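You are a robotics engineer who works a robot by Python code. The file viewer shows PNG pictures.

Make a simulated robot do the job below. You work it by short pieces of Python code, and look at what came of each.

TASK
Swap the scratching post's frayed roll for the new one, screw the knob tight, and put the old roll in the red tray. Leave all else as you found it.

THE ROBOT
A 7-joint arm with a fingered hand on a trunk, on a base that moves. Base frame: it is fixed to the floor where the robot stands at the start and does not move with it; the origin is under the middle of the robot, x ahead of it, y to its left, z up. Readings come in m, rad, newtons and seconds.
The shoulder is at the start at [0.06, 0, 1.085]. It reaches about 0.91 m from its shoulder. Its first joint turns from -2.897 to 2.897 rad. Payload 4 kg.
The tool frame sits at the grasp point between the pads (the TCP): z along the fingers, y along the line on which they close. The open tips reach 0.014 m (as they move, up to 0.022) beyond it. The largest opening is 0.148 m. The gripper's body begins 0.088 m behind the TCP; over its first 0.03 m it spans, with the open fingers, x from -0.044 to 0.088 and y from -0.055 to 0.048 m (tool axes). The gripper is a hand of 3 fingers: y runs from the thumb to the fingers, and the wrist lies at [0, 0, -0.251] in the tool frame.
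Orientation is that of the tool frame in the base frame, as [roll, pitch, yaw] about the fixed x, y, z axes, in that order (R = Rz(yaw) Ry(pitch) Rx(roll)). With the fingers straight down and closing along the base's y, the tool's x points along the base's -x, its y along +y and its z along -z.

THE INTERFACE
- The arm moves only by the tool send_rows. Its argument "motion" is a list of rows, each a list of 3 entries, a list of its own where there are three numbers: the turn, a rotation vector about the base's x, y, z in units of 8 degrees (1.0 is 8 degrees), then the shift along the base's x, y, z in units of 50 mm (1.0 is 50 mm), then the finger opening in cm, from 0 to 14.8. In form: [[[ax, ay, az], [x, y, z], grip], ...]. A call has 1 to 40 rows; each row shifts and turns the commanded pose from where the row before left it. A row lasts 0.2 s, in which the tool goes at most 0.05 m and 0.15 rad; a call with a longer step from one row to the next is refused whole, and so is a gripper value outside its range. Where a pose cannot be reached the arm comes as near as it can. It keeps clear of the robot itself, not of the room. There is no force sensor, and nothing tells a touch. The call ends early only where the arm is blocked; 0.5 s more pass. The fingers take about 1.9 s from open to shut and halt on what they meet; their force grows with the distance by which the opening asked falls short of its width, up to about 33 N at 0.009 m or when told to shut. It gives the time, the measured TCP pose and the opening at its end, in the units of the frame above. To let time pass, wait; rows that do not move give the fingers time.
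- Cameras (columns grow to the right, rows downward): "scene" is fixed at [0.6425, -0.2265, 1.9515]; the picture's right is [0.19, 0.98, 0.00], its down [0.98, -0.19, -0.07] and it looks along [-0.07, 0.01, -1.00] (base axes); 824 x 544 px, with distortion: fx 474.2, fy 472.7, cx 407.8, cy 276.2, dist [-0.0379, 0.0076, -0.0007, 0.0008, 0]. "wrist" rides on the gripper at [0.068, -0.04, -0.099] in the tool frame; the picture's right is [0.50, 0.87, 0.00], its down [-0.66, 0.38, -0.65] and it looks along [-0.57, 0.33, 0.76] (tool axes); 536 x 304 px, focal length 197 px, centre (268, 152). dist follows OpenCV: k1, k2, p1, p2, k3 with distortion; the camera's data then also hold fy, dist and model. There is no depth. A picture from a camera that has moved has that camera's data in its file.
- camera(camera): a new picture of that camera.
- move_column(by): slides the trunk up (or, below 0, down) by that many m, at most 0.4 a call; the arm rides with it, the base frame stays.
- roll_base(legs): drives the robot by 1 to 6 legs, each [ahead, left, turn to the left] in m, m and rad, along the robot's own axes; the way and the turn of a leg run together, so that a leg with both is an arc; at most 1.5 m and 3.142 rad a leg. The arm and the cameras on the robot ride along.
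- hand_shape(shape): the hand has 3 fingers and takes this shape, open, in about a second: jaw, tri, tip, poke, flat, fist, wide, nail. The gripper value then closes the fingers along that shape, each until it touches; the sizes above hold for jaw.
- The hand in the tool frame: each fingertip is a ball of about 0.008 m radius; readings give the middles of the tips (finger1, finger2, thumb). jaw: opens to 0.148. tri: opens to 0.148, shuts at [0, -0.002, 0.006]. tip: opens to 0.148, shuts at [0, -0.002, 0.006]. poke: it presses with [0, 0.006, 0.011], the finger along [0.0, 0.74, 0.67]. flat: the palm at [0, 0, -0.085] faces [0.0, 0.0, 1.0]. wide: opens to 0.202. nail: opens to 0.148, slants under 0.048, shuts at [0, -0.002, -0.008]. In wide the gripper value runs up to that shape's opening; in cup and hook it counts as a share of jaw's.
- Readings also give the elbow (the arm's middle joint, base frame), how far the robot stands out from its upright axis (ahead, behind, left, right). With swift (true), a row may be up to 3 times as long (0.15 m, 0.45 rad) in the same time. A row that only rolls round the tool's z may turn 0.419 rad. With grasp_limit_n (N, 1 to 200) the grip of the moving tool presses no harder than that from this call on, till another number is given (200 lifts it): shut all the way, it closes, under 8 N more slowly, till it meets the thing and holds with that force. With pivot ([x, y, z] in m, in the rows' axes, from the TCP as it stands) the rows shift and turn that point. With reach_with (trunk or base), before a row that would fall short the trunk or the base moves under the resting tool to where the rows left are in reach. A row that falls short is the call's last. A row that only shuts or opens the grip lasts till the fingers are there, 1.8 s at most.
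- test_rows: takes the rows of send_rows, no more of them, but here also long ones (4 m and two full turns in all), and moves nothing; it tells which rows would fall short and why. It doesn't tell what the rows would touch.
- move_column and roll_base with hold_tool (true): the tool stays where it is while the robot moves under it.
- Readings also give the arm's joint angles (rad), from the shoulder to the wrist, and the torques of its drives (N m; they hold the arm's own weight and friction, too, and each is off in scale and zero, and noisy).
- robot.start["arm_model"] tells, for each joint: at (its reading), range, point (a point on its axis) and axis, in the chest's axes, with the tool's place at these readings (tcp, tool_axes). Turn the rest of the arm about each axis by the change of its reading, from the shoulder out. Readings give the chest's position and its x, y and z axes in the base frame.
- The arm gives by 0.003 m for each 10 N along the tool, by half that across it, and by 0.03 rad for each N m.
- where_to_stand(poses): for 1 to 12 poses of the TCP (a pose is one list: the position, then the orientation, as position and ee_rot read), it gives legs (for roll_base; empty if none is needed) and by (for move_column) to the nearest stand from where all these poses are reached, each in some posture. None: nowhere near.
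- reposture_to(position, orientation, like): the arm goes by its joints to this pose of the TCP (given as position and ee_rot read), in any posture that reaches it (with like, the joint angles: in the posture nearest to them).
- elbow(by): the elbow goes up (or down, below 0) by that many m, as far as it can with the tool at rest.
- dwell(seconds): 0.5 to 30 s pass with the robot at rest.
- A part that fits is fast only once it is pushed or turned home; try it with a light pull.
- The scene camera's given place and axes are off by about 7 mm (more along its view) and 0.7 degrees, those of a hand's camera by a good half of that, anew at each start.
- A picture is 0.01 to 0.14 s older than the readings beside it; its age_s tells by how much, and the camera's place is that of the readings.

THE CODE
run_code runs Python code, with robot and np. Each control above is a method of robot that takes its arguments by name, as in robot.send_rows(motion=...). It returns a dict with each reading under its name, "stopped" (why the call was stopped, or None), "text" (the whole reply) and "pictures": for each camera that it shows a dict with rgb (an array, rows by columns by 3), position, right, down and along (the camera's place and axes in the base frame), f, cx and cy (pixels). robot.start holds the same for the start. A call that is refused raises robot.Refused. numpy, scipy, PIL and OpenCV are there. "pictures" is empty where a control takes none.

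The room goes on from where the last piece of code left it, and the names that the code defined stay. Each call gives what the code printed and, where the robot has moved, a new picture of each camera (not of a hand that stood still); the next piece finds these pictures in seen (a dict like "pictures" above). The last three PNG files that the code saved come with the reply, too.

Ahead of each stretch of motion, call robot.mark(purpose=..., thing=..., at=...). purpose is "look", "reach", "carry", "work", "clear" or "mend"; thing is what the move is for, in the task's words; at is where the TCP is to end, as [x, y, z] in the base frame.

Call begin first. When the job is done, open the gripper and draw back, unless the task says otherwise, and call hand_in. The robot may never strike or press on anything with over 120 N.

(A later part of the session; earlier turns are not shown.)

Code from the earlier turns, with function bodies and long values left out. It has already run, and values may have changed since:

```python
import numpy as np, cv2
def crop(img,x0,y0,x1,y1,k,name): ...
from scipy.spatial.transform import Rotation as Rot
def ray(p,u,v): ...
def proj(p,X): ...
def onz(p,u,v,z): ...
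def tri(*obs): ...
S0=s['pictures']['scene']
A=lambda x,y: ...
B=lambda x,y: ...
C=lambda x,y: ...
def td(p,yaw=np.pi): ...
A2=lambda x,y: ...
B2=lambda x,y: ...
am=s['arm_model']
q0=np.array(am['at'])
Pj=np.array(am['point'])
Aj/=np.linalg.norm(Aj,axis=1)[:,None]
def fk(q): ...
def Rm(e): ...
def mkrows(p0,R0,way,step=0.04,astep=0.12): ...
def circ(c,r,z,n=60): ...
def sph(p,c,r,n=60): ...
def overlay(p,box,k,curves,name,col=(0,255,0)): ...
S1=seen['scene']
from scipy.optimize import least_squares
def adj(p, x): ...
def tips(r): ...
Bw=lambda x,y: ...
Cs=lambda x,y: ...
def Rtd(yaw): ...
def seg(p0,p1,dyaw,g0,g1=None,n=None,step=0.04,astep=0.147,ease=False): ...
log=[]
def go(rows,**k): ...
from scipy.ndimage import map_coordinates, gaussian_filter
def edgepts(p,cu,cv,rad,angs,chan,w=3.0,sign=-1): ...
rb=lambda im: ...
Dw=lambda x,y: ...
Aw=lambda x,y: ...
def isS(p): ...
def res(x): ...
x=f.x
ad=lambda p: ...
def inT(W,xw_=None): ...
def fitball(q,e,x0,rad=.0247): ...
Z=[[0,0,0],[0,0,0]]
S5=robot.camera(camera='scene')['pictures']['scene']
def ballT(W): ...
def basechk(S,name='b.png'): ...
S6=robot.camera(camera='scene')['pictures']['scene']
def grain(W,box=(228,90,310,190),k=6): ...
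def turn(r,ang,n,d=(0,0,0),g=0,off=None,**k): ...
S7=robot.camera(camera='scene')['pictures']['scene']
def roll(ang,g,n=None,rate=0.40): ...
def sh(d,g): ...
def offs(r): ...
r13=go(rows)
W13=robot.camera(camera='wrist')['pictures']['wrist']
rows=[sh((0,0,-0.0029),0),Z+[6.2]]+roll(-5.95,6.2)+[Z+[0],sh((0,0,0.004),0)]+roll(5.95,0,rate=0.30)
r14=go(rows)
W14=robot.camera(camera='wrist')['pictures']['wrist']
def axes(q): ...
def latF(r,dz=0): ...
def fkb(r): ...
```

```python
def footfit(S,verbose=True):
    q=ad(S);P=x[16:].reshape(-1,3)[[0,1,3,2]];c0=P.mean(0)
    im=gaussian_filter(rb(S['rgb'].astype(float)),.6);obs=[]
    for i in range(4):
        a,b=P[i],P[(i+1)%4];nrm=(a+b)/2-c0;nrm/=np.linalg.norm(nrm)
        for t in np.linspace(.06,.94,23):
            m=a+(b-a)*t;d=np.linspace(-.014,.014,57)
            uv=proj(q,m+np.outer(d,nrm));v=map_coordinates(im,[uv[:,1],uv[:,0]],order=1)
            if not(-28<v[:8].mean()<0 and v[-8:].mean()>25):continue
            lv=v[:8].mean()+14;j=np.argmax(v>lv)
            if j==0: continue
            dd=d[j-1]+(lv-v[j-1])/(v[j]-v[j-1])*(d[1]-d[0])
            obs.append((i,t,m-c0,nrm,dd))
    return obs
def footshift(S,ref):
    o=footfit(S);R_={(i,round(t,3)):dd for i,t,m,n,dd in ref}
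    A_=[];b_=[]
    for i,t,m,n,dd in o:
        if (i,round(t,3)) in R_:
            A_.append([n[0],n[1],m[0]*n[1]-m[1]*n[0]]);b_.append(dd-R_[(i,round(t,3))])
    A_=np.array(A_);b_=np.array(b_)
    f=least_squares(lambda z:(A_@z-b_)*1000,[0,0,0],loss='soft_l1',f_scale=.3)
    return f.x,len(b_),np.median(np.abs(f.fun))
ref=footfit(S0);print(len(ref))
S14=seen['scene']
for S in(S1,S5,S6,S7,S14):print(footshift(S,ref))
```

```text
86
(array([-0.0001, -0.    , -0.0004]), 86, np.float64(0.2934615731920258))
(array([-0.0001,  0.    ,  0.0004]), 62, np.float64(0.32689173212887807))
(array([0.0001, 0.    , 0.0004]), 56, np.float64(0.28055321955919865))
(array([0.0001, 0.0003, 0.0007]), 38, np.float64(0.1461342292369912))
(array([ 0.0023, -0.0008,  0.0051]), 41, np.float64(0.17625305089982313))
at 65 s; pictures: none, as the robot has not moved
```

```python
robot.mark(purpose='carry',thing='knob',at=[0.66,-0.02,0.88])
rows=[sh((0.002,-0.001,0.001),0),sh((0,0,0.004),0),sh((0,0,0.007),0),sh((0,0,0.010),0),sh((0,0,0.012),0)]
r15=go(rows)
W15=robot.camera(camera='wrist')['pictures']['wrist'];S15=robot.camera(camera='scene')['pictures']['scene']
crop(W15['rgb'],190,20,345,215,5,'a.png');print(W15['position'],offs(r15),latF(r15),footshift(S15,ref))
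```

```text
{'stopped': None, 'time_s': 66.6, 'position': [0.9085, -0.1881, 1.1449], 'ee_rot': [3.141, -0.001, -1.458], 'width': 0.0411, 'fingertips': [[0.0243, 0.0145, 0.0055], [-0.0257, 0.0152, 0.0053], [0.0, -0.0228, 0.0037]], 'joint angles': [0.073, 1.037, 0.478, 0.367, -0.417, 1.773, -2.969], 'joint torques': [-0.55, -21.0, 0.74, -6.48, -0.13, 0.09, 0.03], 'elbow': [0.6078, -0.2615, 1.2963], 'trunk travel left (down, up)': [-0.59, 0.0]}
[ 0.9551 -0.2518  1.2415] (array([-0.0009,  0.0042]), array([-0.0043,  0.0004])) [-0.3035 -0.096 ] (array([ 0.0024, -0.0009,  0.008 ]), 49, np.float64(0.17515368959869515))
at 67 s; pictures: scene, wrist, a.png
```

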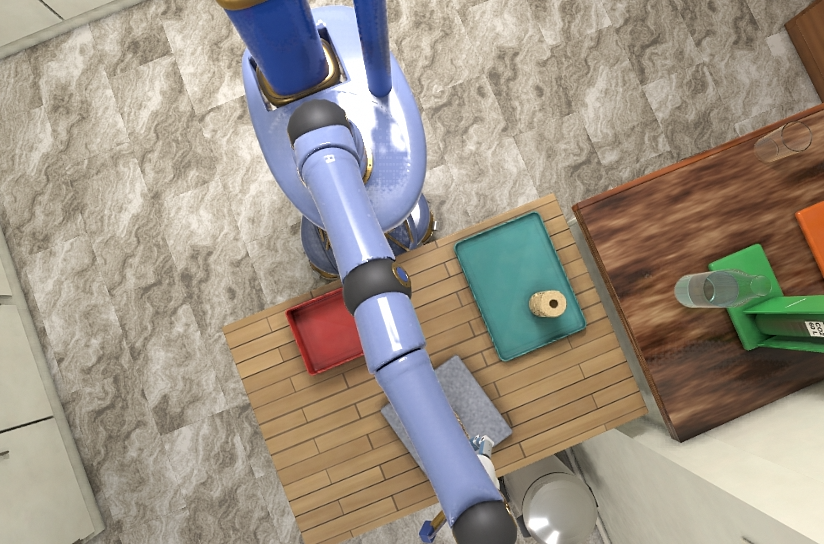

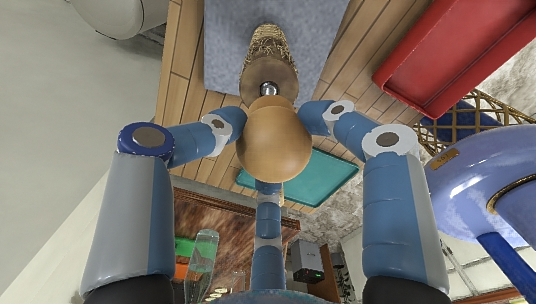

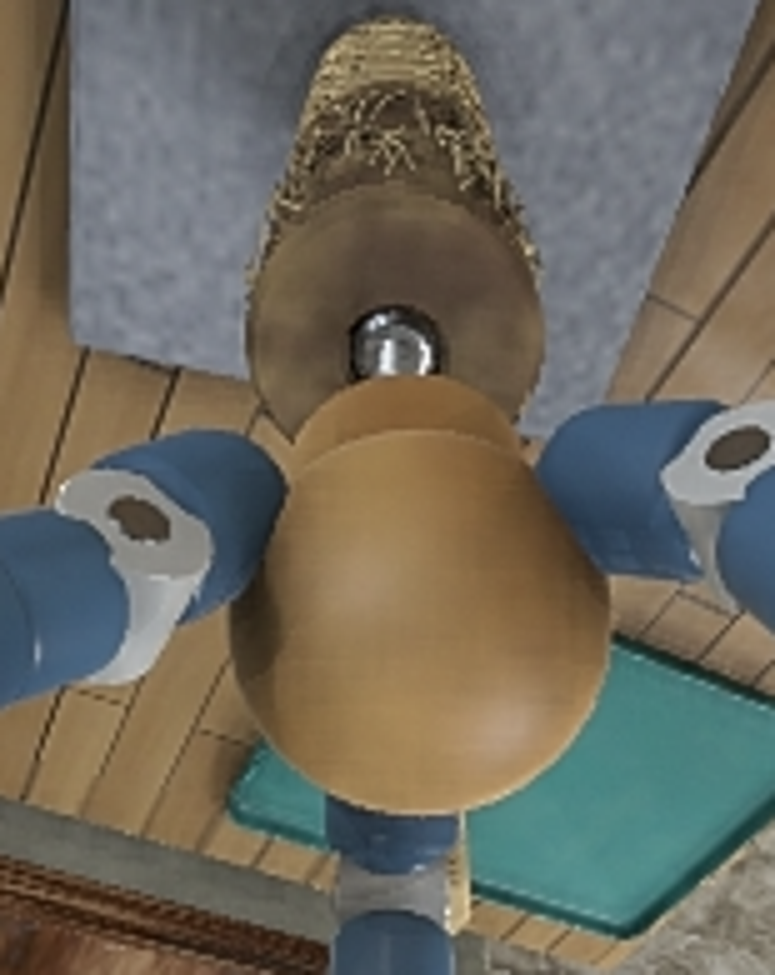

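```python
crop(W15['rgb'],245,65,295,115,18,'a.png')
c=(0.9071,-0.1881)
q=ad(W15)
overlay(q,(235,45,305,115),13,[circ(c,.028,1.055),circ(c,.009,1.055),circ(c,.006,1.07),circ(c,.006,1.085),circ(c,.006,1.10)],'b.png')
crop(S15['rgb'],420,390,530,500,8,'c.png')
```

```text
at 67 s; pictures: a.png, b.png, c.png
```

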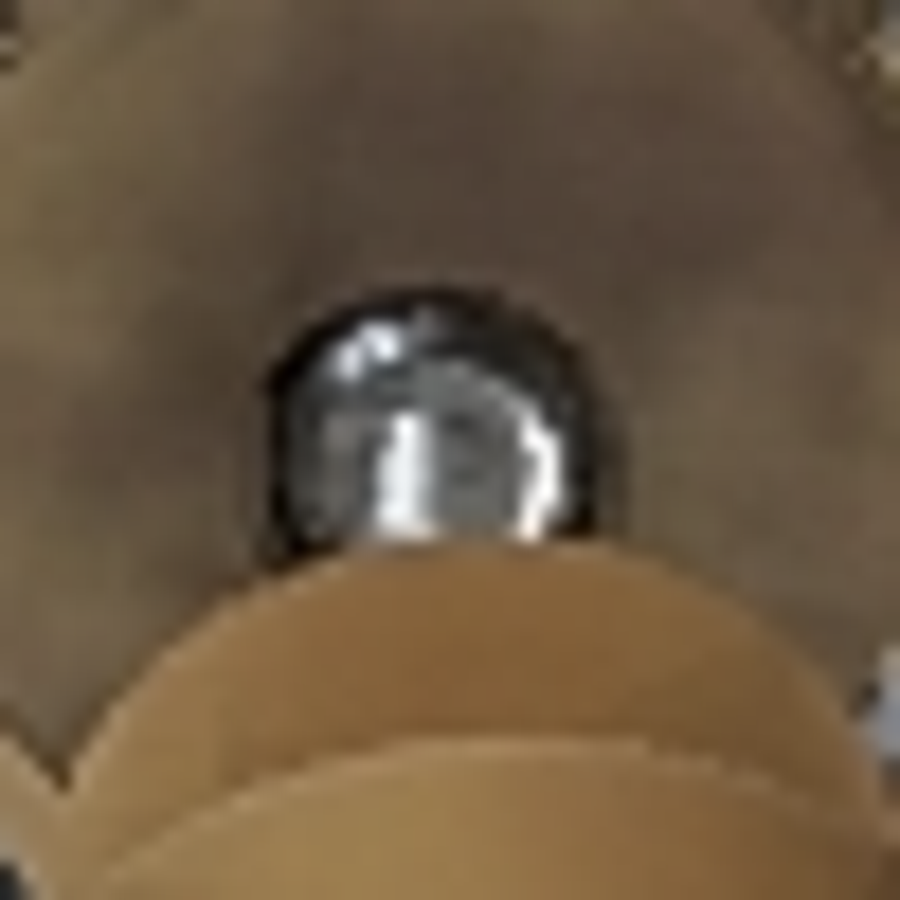

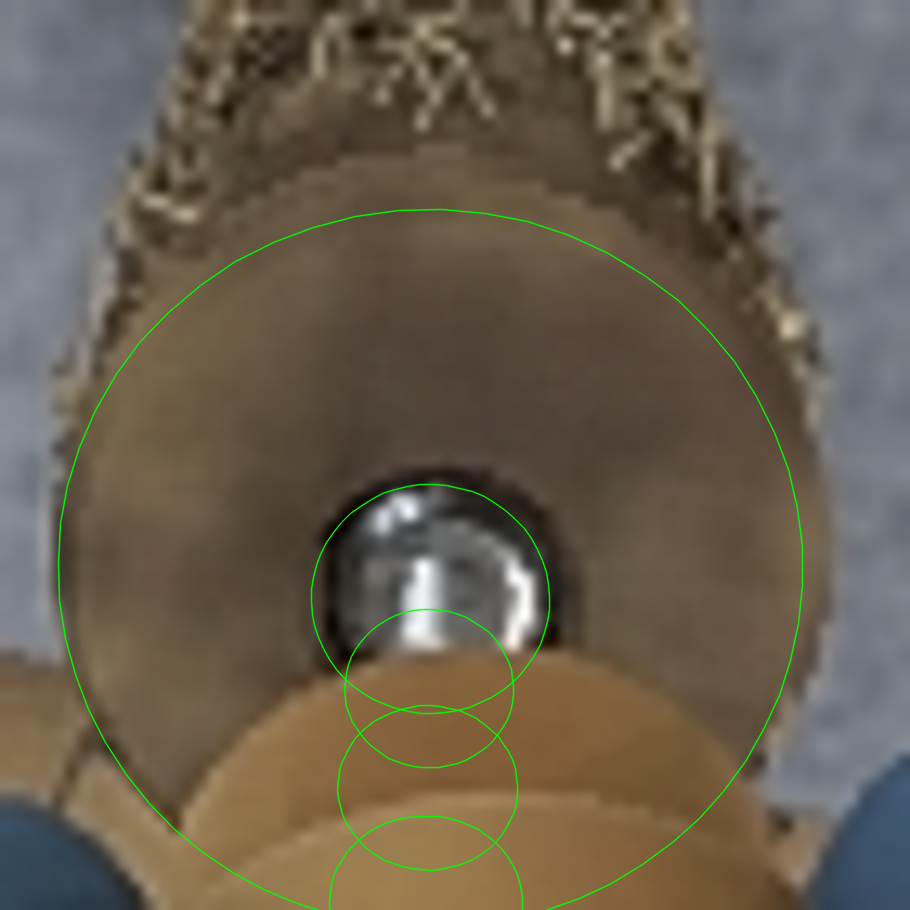

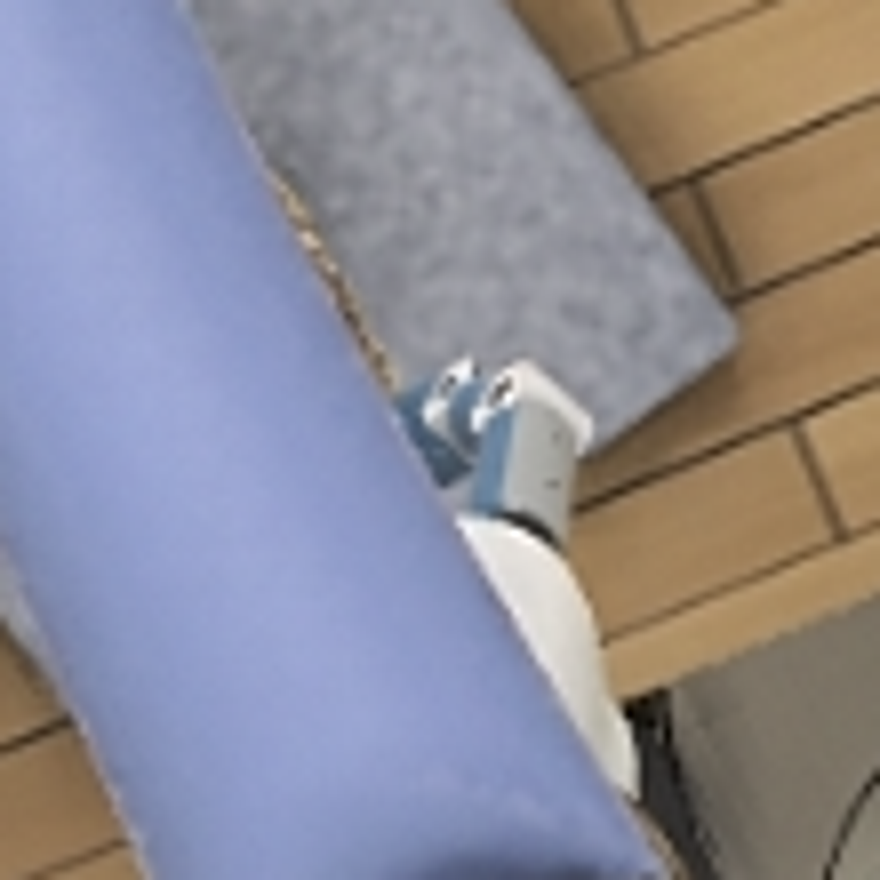

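```python
rows=[sh((-0.006,0.002,0.008),0),sh((-0.015,0.010,0.008),0),sh((-0.016,0.016,0.002),0)]
print(robot.test_rows(motion=rows)['text'])
r16=go(rows)
W16=robot.camera(camera='wrist')['pictures']['wrist']
crop(W16['rgb'],205,0,325,120,8,'a.png');print(W16['position'],offs(r16),latF(r16))
```

```text
every row is in reach
fingertips at the last pose, as now bent (base frame): [[0.859, -0.186, 1.158], [0.853, -0.137, 1.158], [0.894, -0.158, 1.159]]
{'stopped': None, 'time_s': 67.7, 'position': [0.8721, -0.1607, 1.162], 'ee_rot': [3.141, -0.003, -1.459], 'width': 0.0403, 'fingertips': [[0.0243, 0.0145, 0.0055], [-0.0257, 0.0152, 0.0053], [0.0, -0.0228, 0.0037]], 'joint angles': [0.138, 0.843, 0.579, 0.735, -0.426, 1.646, -2.824], 'joint torques': [-0.35, -19.24, 2.05, -6.42, 0.09, 0.09, -0.01], 'elbow': [0.5786, -0.2794, 1.3554], 'trunk travel left (down, up)': [-0.59, 0.0]}
[ 0.9204 -0.2243  1.2612] (array([-0.0009,  0.0042]), array([-0.0043,  0.0004])) [-0.5021  0.2744]
at 68 s; pictures: scene, wrist, a.png
```

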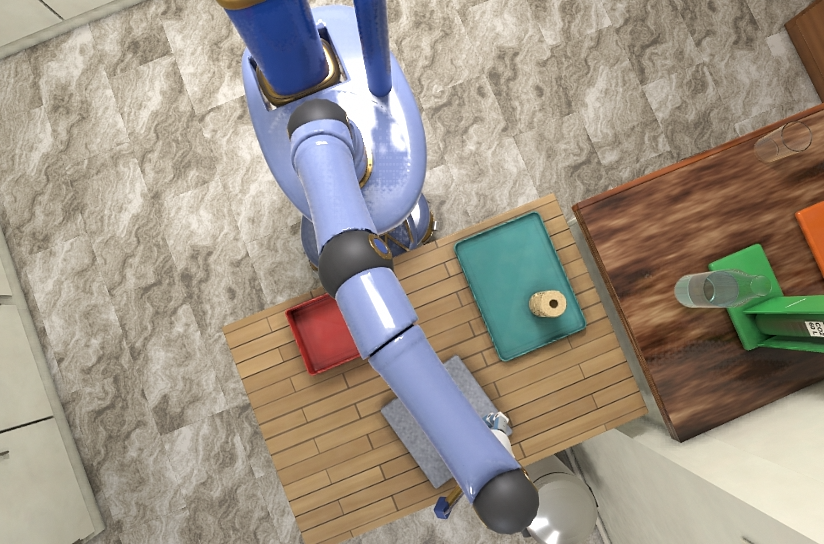

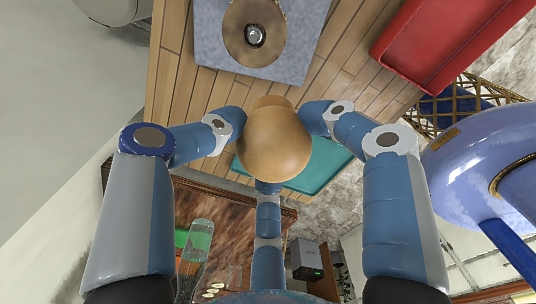

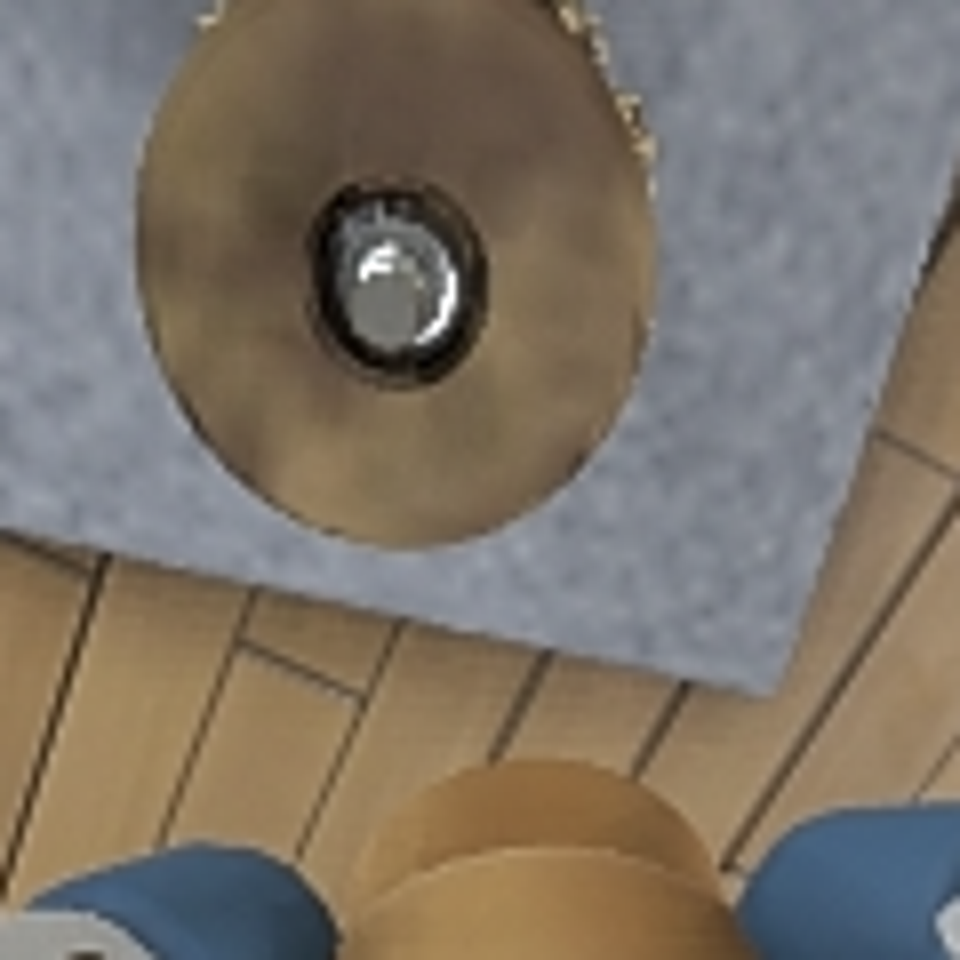

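```python
from scipy.interpolate import PchipInterpolator
cmd=np.array([0.8712,-0.1603,1.162]);cyaw=-1.457
def path(way,dyaw=0,g0=0,g1=None,step=0.04,end=0.012,start=0.02,astep=0.147,yfrac=1.0,gfrac=1.0):
    P=np.array([cmd]+[np.array(w,float) for w in way]);t=np.r_[0,np.cumsum(np.linalg.norm(np.diff(P,axis=0),axis=1))]
    f=PchipInterpolator(t,P);Q=f(np.linspace(0,t[-1],400));sl=np.r_[0,np.cumsum(np.linalg.norm(np.diff(Q,axis=0),axis=1))];L=sl[-1]
    while True:
        ss=[0]
        while ss[-1]<L:
            ss.append(ss[-1]+min(step,start+0.6*ss[-1],end+0.35*(L-ss[-1])))
        n=len(ss)-1;ny=max(1,int(n*yfrac))
        if abs(dyaw)/ny<=astep:break
        step*=0.93
    ss=np.array(ss)*L/ss[-1];X=np.stack([np.interp(ss,sl,Q[:,k]) for k in range(3)],1)
    g1=g0 if g1 is None else g1;ng=max(1,int(n*gfrac))
    return [[[0,0,float(np.degrees(dyaw)/8/ny) if i<ny else 0],list(map(float,(X[i+1]-X[i])/0.05)),float(g0+(g1-g0)*min(1,(i+1)/ng))] for i in range(n)]
def run(rows,**k):
    global cmd,cyaw
    r=go(rows,**k)
    cmd=cmd+0.05*np.sum([a[1] for a in rows],0);cyaw+=np.radians(8)*sum(a[0][2] for a in rows)
    print('cmd',cmd,round(cyaw,3),'latF',latF(r).round(1));return r
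def pics():
    return robot.camera(camera='wrist')['pictures']['wrist'],robot.camera(camera='scene')['pictures']['scene']
rows=path([(0.76,-0.09,1.10),(0.645,-0.025,0.97),(0.617,-0.01,0.895)],end=0.008)
print(len(rows),robot.test_rows(motion=rows)['text'])
r17=run(rows);W17,S17=pics()
crop(W17['rgb'],170,20,365,215,5,'a.png');crop(S17['rgb'],420,395,490,475,12,'b.png')
```

```text
13 every row is in reach
fingertips at the last pose, as now bent (base frame): [[0.605, -0.036, 0.891], [0.599, 0.013, 0.891], [0.64, -0.008, 0.892]]
{'stopped': None, 'time_s': 70.9, 'position': [0.6147, -0.0103, 0.8936], 'ee_rot': [3.14, -0.001, -1.458], 'width': 0.0394, 'fingertips': [[0.0243, 0.0145, 0.0055], [-0.0257, 0.0152, 0.0053], [-0.0001, -0.023, 0.0046]], 'joint angles': [-0.185, 0.721, 0.501, 1.932, -0.565, 0.635, -2.016], 'joint torques': [-0.2, -15.67, 2.39, -4.19, 0.03, -0.04, 0.03], 'elbow': [0.5244, -0.2085, 1.385], 'trunk travel left (down, up)': [-0.59, 0.0]}
cmd [ 0.617 -0.01   0.895] -1.457 latF [-0.2  0.3]
at 71 s; pictures: scene, wrist, a.png, b.png
```

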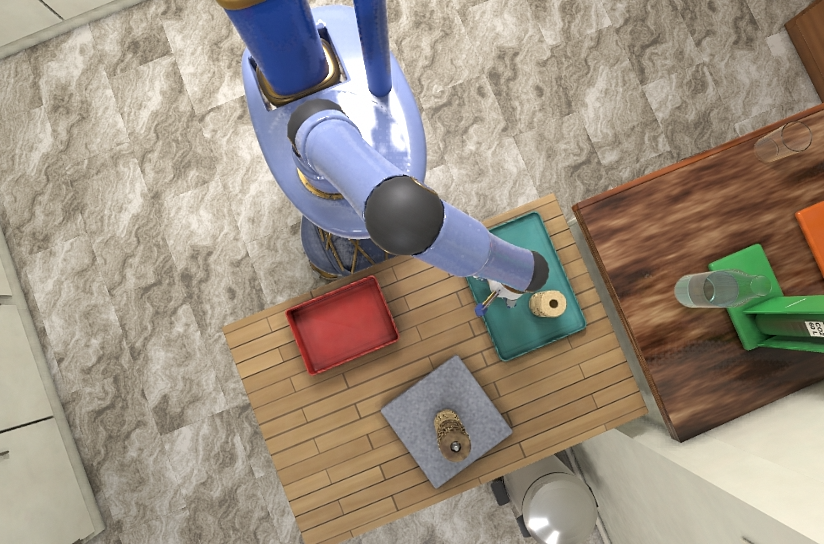

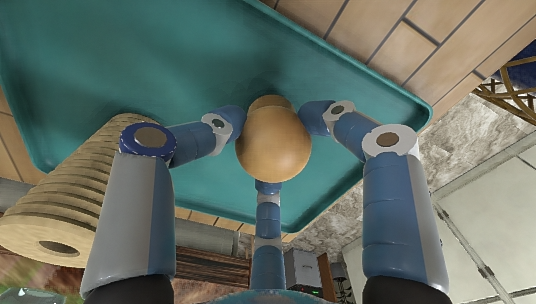

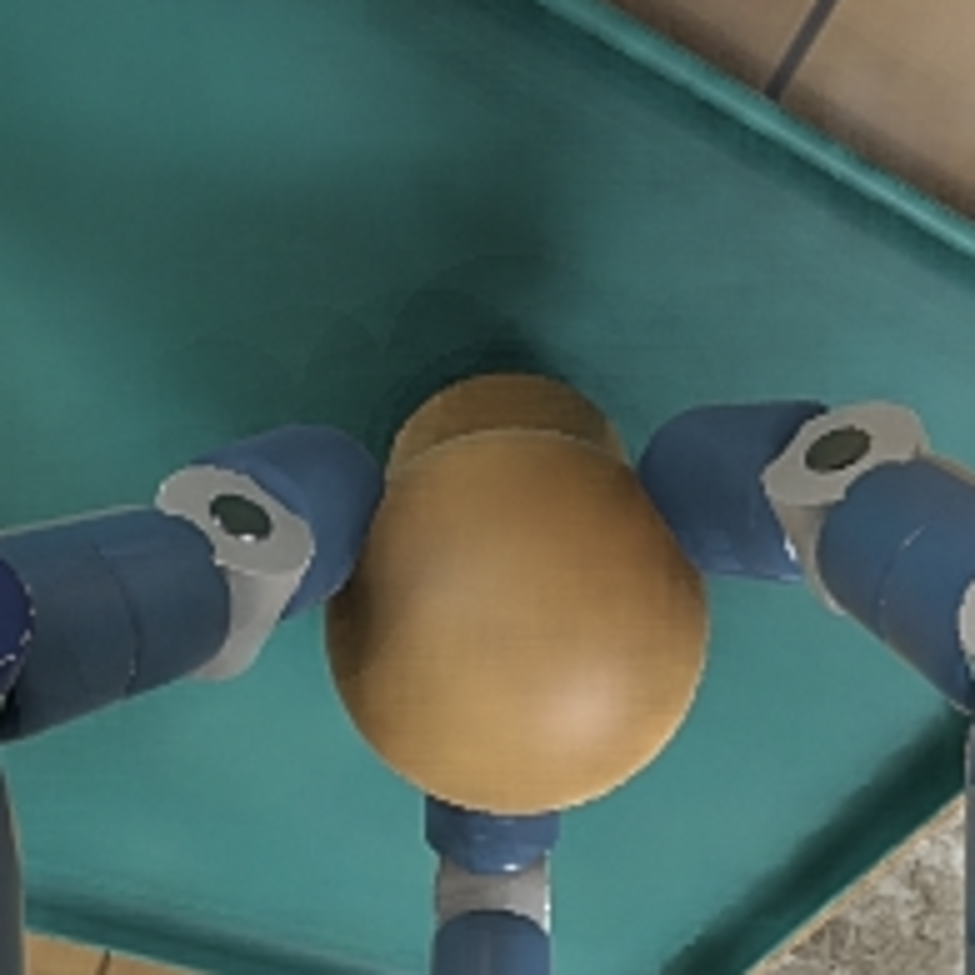

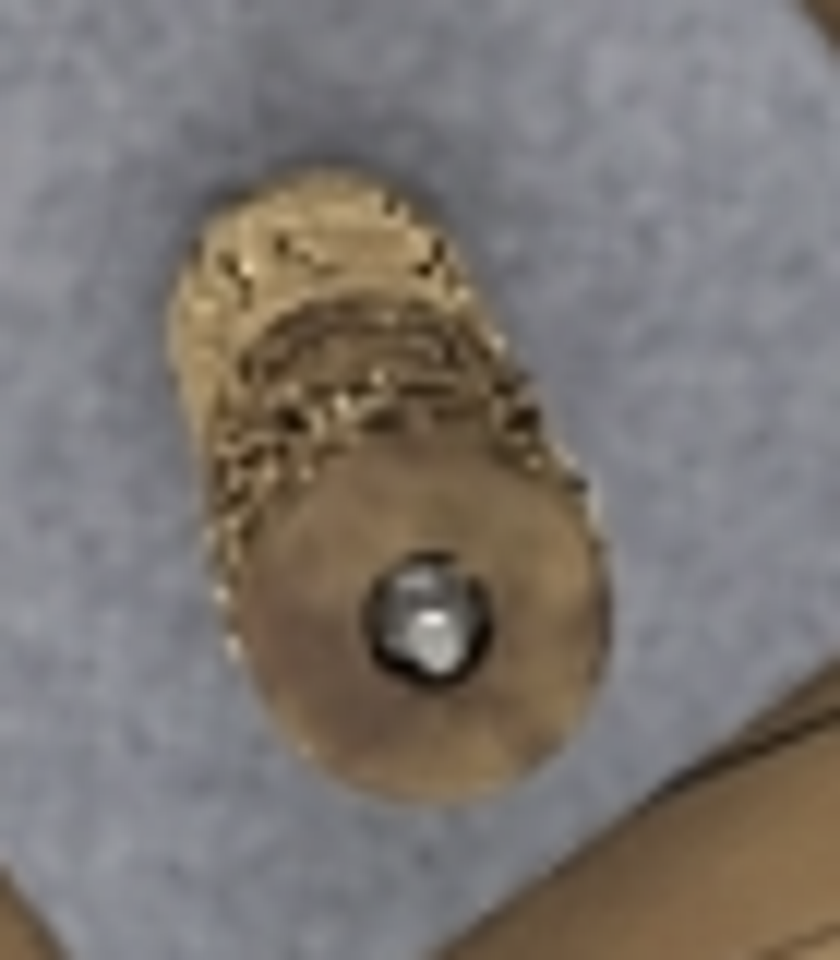

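```python
r18=run([sh((0,0,-0.006),0),sh((0,0,-0.004),0),sh((0,0,-0.003),0),Z+[0]]);W18,S18=pics()
crop(W18['rgb'],170,20,365,215,5,'a.png');print(W17['position'],W18['position'])
```

```text
{'stopped': None, 'time_s': 72.0, 'position': [0.6161, -0.01, 0.8828], 'ee_rot': [3.14, -0.001, -1.458], 'width': 0.0394, 'fingertips': [[0.0243, 0.0145, 0.0055], [-0.0257, 0.0152, 0.0053], [-0.0001, -0.023, 0.0046]], 'joint angles': [-0.197, 0.745, 0.483, 1.927, -0.581, 0.614, -2.005], 'joint torques': [0.18, -15.02, 2.4, -4.25, 0.02, -0.01, 0.01], 'elbow': [0.5308, -0.2032, 1.3787], 'trunk travel left (down, up)': [-0.59, 0.0]}
cmd [ 0.617 -0.01   0.882] -1.457 latF [ 0.1 -0. ]
[ 0.6643 -0.0731  0.9924] [ 0.6642 -0.0731  0.9808]
at 72 s; pictures: scene, wrist, a.png
```

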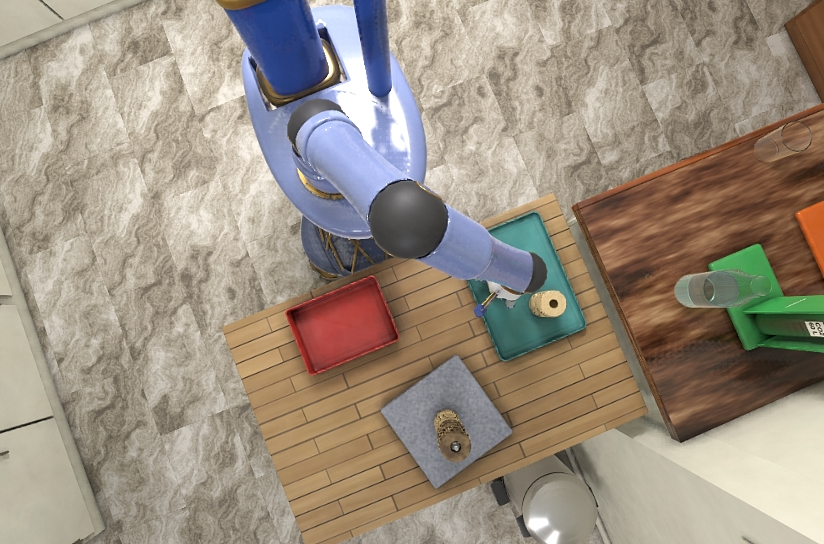

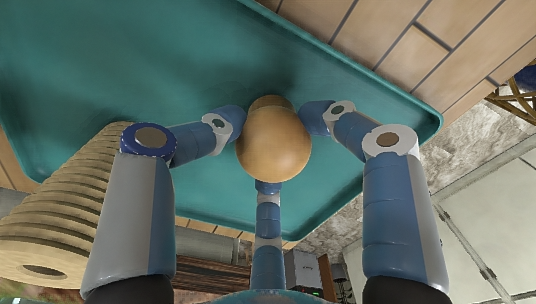

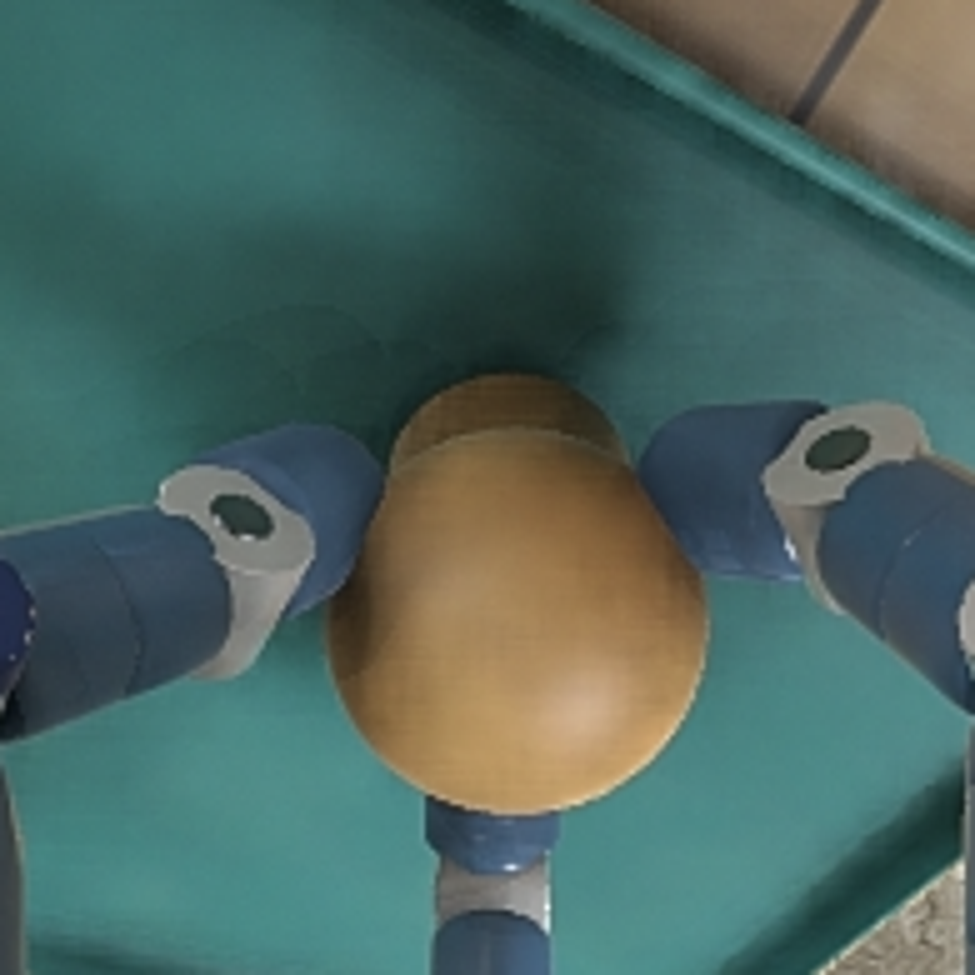

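```python
r19=run([sh((0,0,-0.003),0),Z+[0]]);W19,S19=pics()
crop(W19['rgb'],170,20,365,215,5,'a.png');print(W19['position'])
```

```text
{'stopped': None, 'time_s': 72.5, 'position': [0.6163, -0.01, 0.8824], 'ee_rot': [3.14, -0.001, -1.458], 'width': 0.0398, 'fingertips': [[0.0243, 0.0145, 0.0055], [-0.0262, 0.0162, 0.0053], [-0.0001, -0.023, 0.0046]], 'joint angles': [-0.195, 0.749, 0.485, 1.923, -0.581, 0.614, -2.005], 'joint torques': [0.01, -12.84, 2.39, -3.41, 0.13, 0.03, 0.0], 'elbow': [0.5345, -0.2052, 1.3791], 'trunk travel left (down, up)': [-0.59, 0.0]}
cmd [ 0.617 -0.01   0.879] -1.457 latF [-0.6  0. ]
[ 0.6645 -0.0732  0.9803]
at 73 s; pictures: scene, wrist, a.png
```

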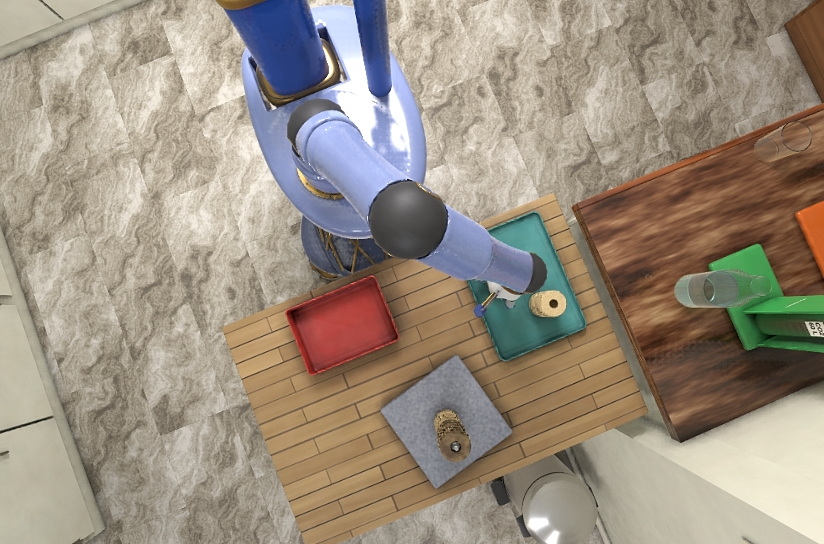

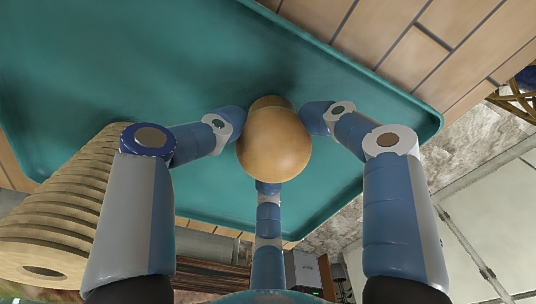

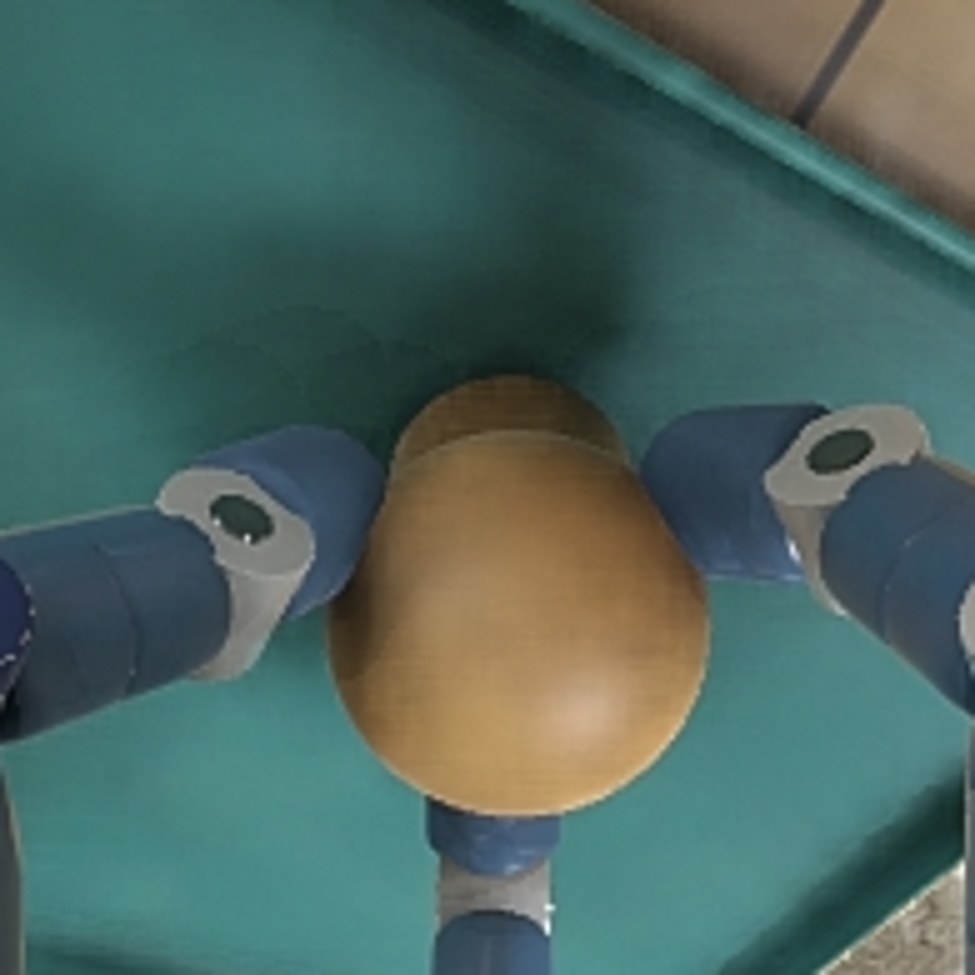

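```python
robot.mark(purpose='clear',thing='knob',at=[0.62,-0.012,0.94])
r20=run([sh((0,0,0.002),0),Z+[7.5]])
W20,S20=pics();crop(W20['rgb'],170,20,365,215,5,'a.png')
post=np.array([0.9072,-0.1882])
robot.mark(purpose='reach',thing='frayed roll',at=[*post,1.011])
rows=path([(0.619,-0.011,0.93),(0.68,-0.05,1.04),(0.82,-0.135,1.115),(*post,1.11)],dyaw=-0.65,g0=7.5,g1=9.0,end=0.018)
print(len(rows),robot.test_rows(motion=rows)['text'])
r21=run(rows);W21,S21=pics()
crop(S21['rgb'],460,240,600,370,7,'b.png')
c=post;q=ad(W21)
overlay(q,(205,20,335,160),7,[circ(c,.028,.855),circ(c,.028,.955),circ(c,.028,1.055),circ(c,.009,1.055),circ(c,.004,1.07)],'c.png')
```

```text
{'stopped': None, 'time_s': 74.0, 'position': [0.6161, -0.0097, 0.8826], 'ee_rot': [3.14, -0.001, -1.458], 'width': 0.0745, 'fingertips': [[0.0389, 0.0237, 0.006], [-0.0382, 0.0223, 0.0058], [0.0003, -0.0455, 0.0067]], 'joint angles': [-0.197, 0.747, 0.483, 1.927, -0.583, 0.613, -2.004], 'joint torques': [-0.36, -15.37, 2.44, -4.09, -0.04, 0.04, 0.03], 'elbow': [0.5318, -0.2031, 1.3829], 'trunk travel left (down, up)': [-0.59, 0.0]}
cmd [ 0.617 -0.01   0.881] -1.457 latF [-0.2 -0. ]
13 every row is in reach
fingertips at the last pose, as now bent (base frame): [[0.867, -0.211, 1.106], [0.907, -0.144, 1.106], [0.946, -0.212, 1.106]]
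{'stopped': None, 'time_s': 77.1, 'position': [0.9074, -0.1905, 1.1102], 'ee_rot': [3.138, 0.0, -2.108], 'width': 0.0887, 'fingertips': [[0.045, 0.025, 0.0064], [-0.046, 0.0261, 0.0058], [0.0, -0.0525, 0.0053]], 'joint angles': [0.122, 0.965, 0.431, 0.628, -0.349, 1.595, -2.286], 'joint torques': [-0.23, -21.21, 1.14, -6.1, -0.17, -0.01, 0.07], 'elbow': [0.5971, -0.2804, 1.3197], 'trunk travel left (down, up)': [-0.59, 0.0]}
cmd [ 0.9072 -0.1882  1.11  ] -2.107 latF [ 0.2 -0.3]
at 77 s; pictures: scene, wrist, a.png, b.png, c.png
```

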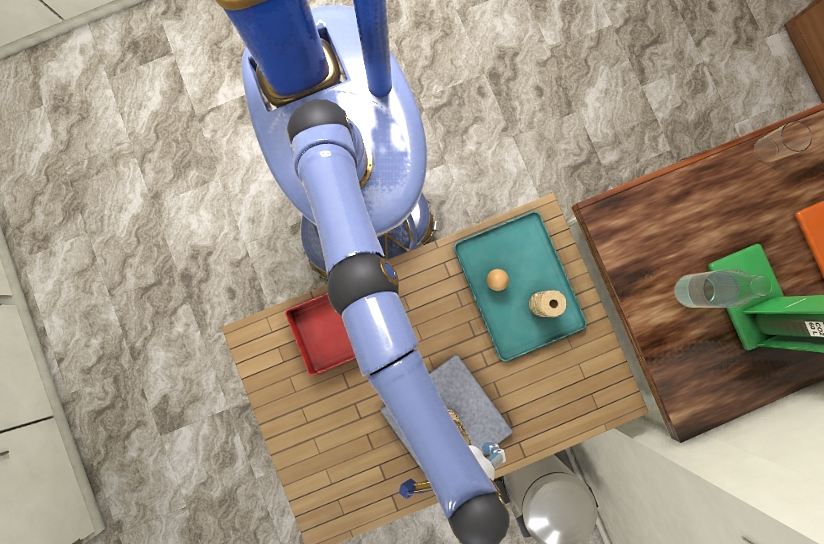

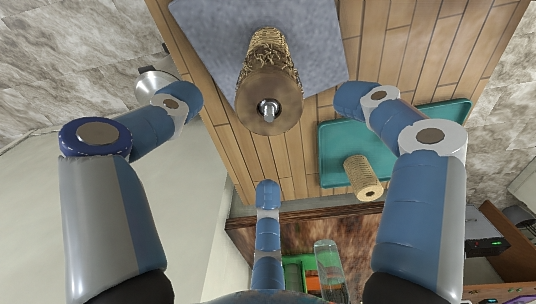

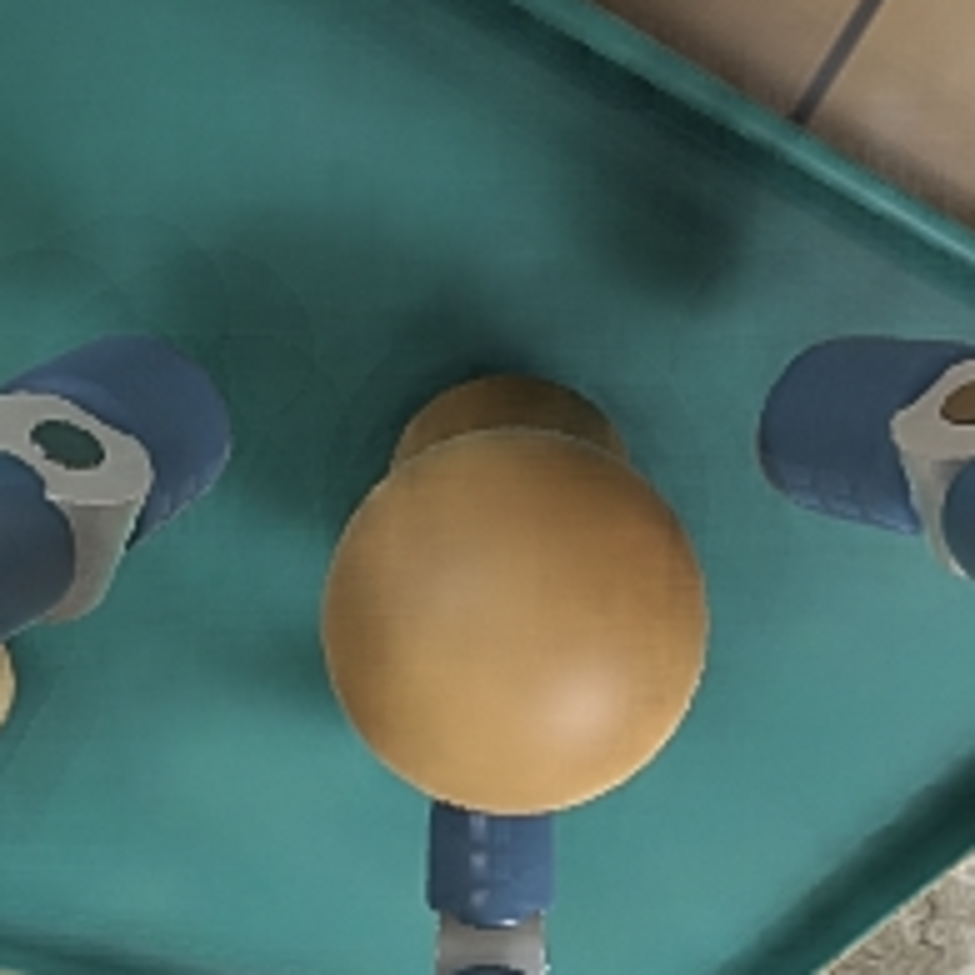

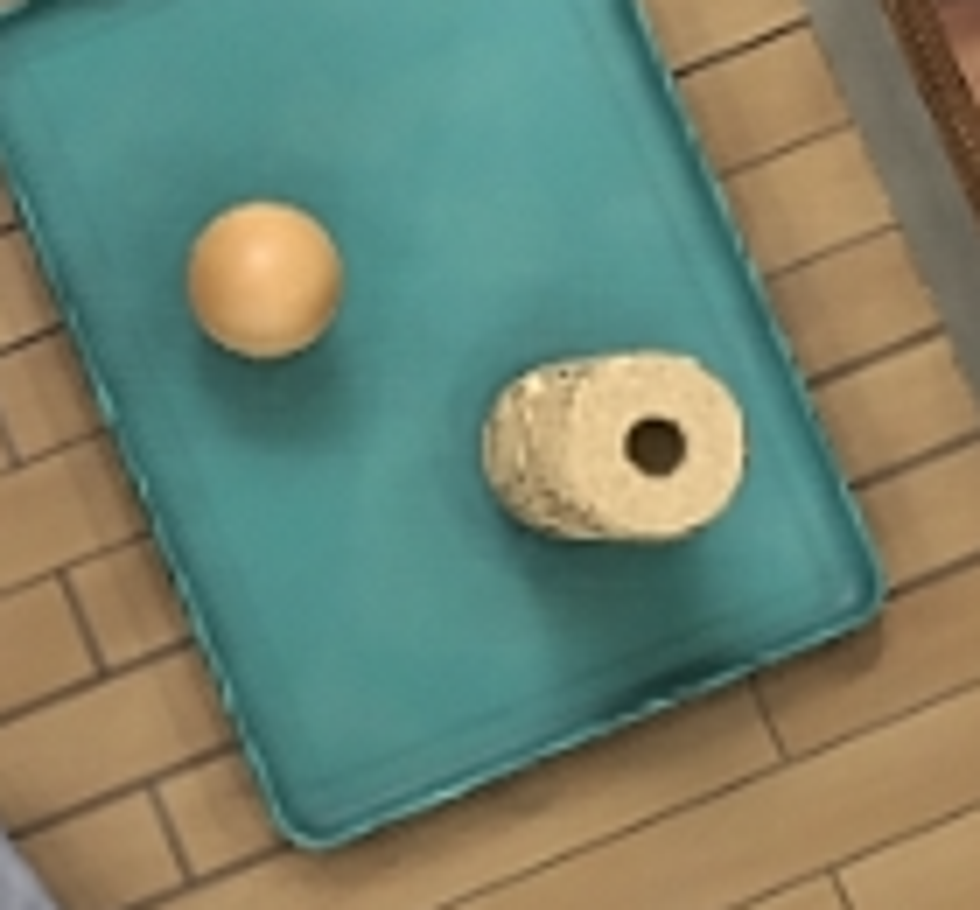

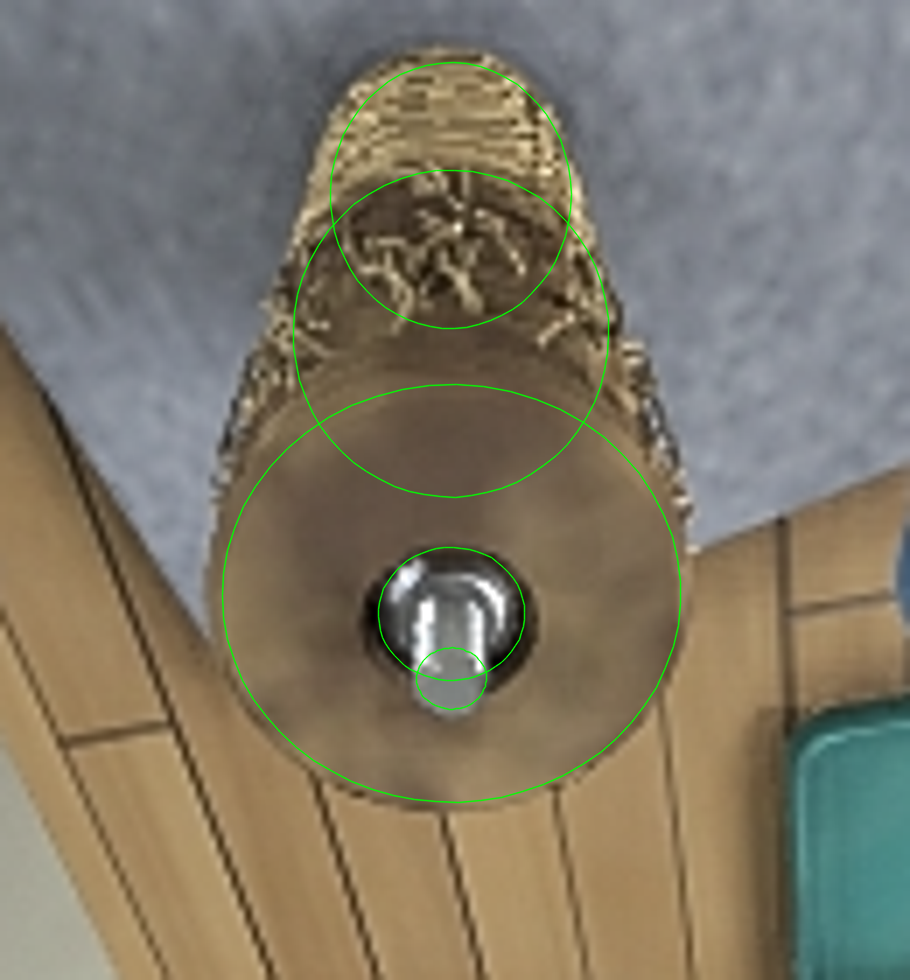

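```python
rows=path([(*post,1.011)],g0=9.0,g1=7.8,end=0.012)+[Z+[0]]
r22=run(rows);W22,S22=pics()
print(offs(r22),footshift(S22,ref));crop(W22['rgb'],150,0,390,304,3,'a.png')
```

```text
{'stopped': None, 'time_s': 80.2, 'position': [0.9091, -0.1898, 1.013], 'ee_rot': [-3.141, 0.001, -2.107], 'width': 0.0511, 'fingertips': [[0.0282, 0.0172, 0.0041], [-0.0294, 0.0166, 0.0066], [-0.0001, -0.0303, 0.0049]], 'joint angles': [0.162, 0.99, 0.419, 0.895, -0.358, 1.316, -2.243], 'joint torques': [-0.24, -21.28, 1.76, -6.71, -0.08, 0.02, 0.01], 'elbow': [0.6025, -0.2895, 1.3108], 'trunk travel left (down, up)': [-0.59, 0.0]}
cmd [ 0.9072 -0.1882  1.011 ] -2.107 latF [-0.  -0.1]
(array([-0.0004,  0.0021]), array([-0.0016,  0.0014])) (array([ 0.0022, -0.0008,  0.0058]), 53, np.float64(0.16739338794136788))
at 80 s; pictures: scene, wrist, a.png
```

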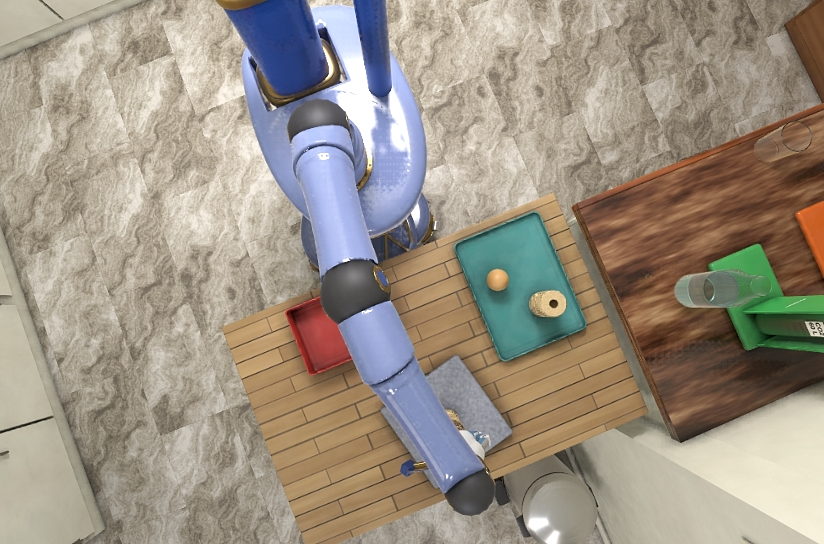

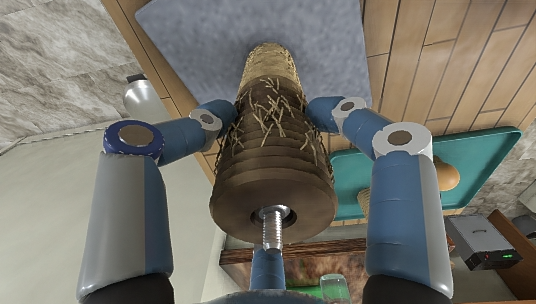

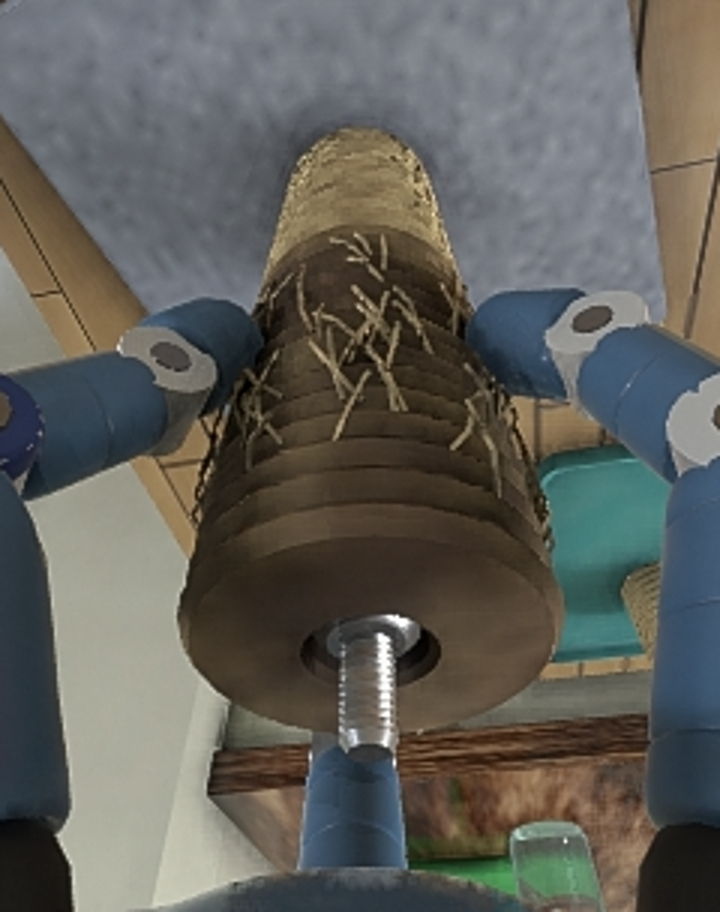

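```python
robot.mark(purpose='carry',thing='frayed roll',at=[0.64,-0.385,0.895])
rows=path([(*post,1.141)],start=0.008,step=0.025,end=0.012)
print(robot.test_rows(motion=rows)['text'])
r23=run(rows);W23,S23=pics()
print(offs(r23),footshift(S23,ref));crop(W23['rgb'],150,0,390,304,3,'a.png')
Sr=ad(S0);rc_=[onz(Sr,270+a/6-.5,260+b/6-.5,0.884) for a,b in((95,308),(622,90),(778,478),(243,695))];print(np.array(rc_),np.mean(rc_,0))
```

```text
every row is in reach
fingertips at the last pose, as now bent (base frame): [[0.878, -0.205, 1.137], [0.908, -0.154, 1.136], [0.933, -0.204, 1.137]]
{'stopped': None, 'time_s': 82.1, 'position': [0.9049, -0.1898, 1.1408], 'ee_rot': [-3.141, 0.001, -2.107], 'width': 0.051, 'fingertips': [[0.0282, 0.0172, 0.0041], [-0.0294, 0.0166, 0.0066], [-0.0001, -0.0303, 0.0049]], 'joint angles': [0.091, 0.974, 0.422, 0.503, -0.349, 1.7, -2.306], 'joint torques': [-0.52, -20.67, 0.93, -6.7, -0.13, 0.13, 0.05], 'elbow': [0.5972, -0.2723, 1.3164], 'trunk travel left (down, up)': [-0.59, 0.0]}
cmd [ 0.9072 -0.1882  1.141 ] -2.107 latF [-0.4 -0.2]
(array([-0.0004,  0.0021]), array([-0.0016,  0.0014])) (array([ 0.0024, -0.0008,  0.0074]), 48, np.float64(0.23026976730901239))
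[[ 0.5891 -0.5001  0.884 ]
 [ 0.5467 -0.2877  0.884 ]
 [ 0.7027 -0.2582  0.884 ]
 [ 0.7434 -0.4717  0.884 ]] [ 0.6455 -0.3794  0.884 ]
at 82 s; pictures: scene, wrist, a.png
```

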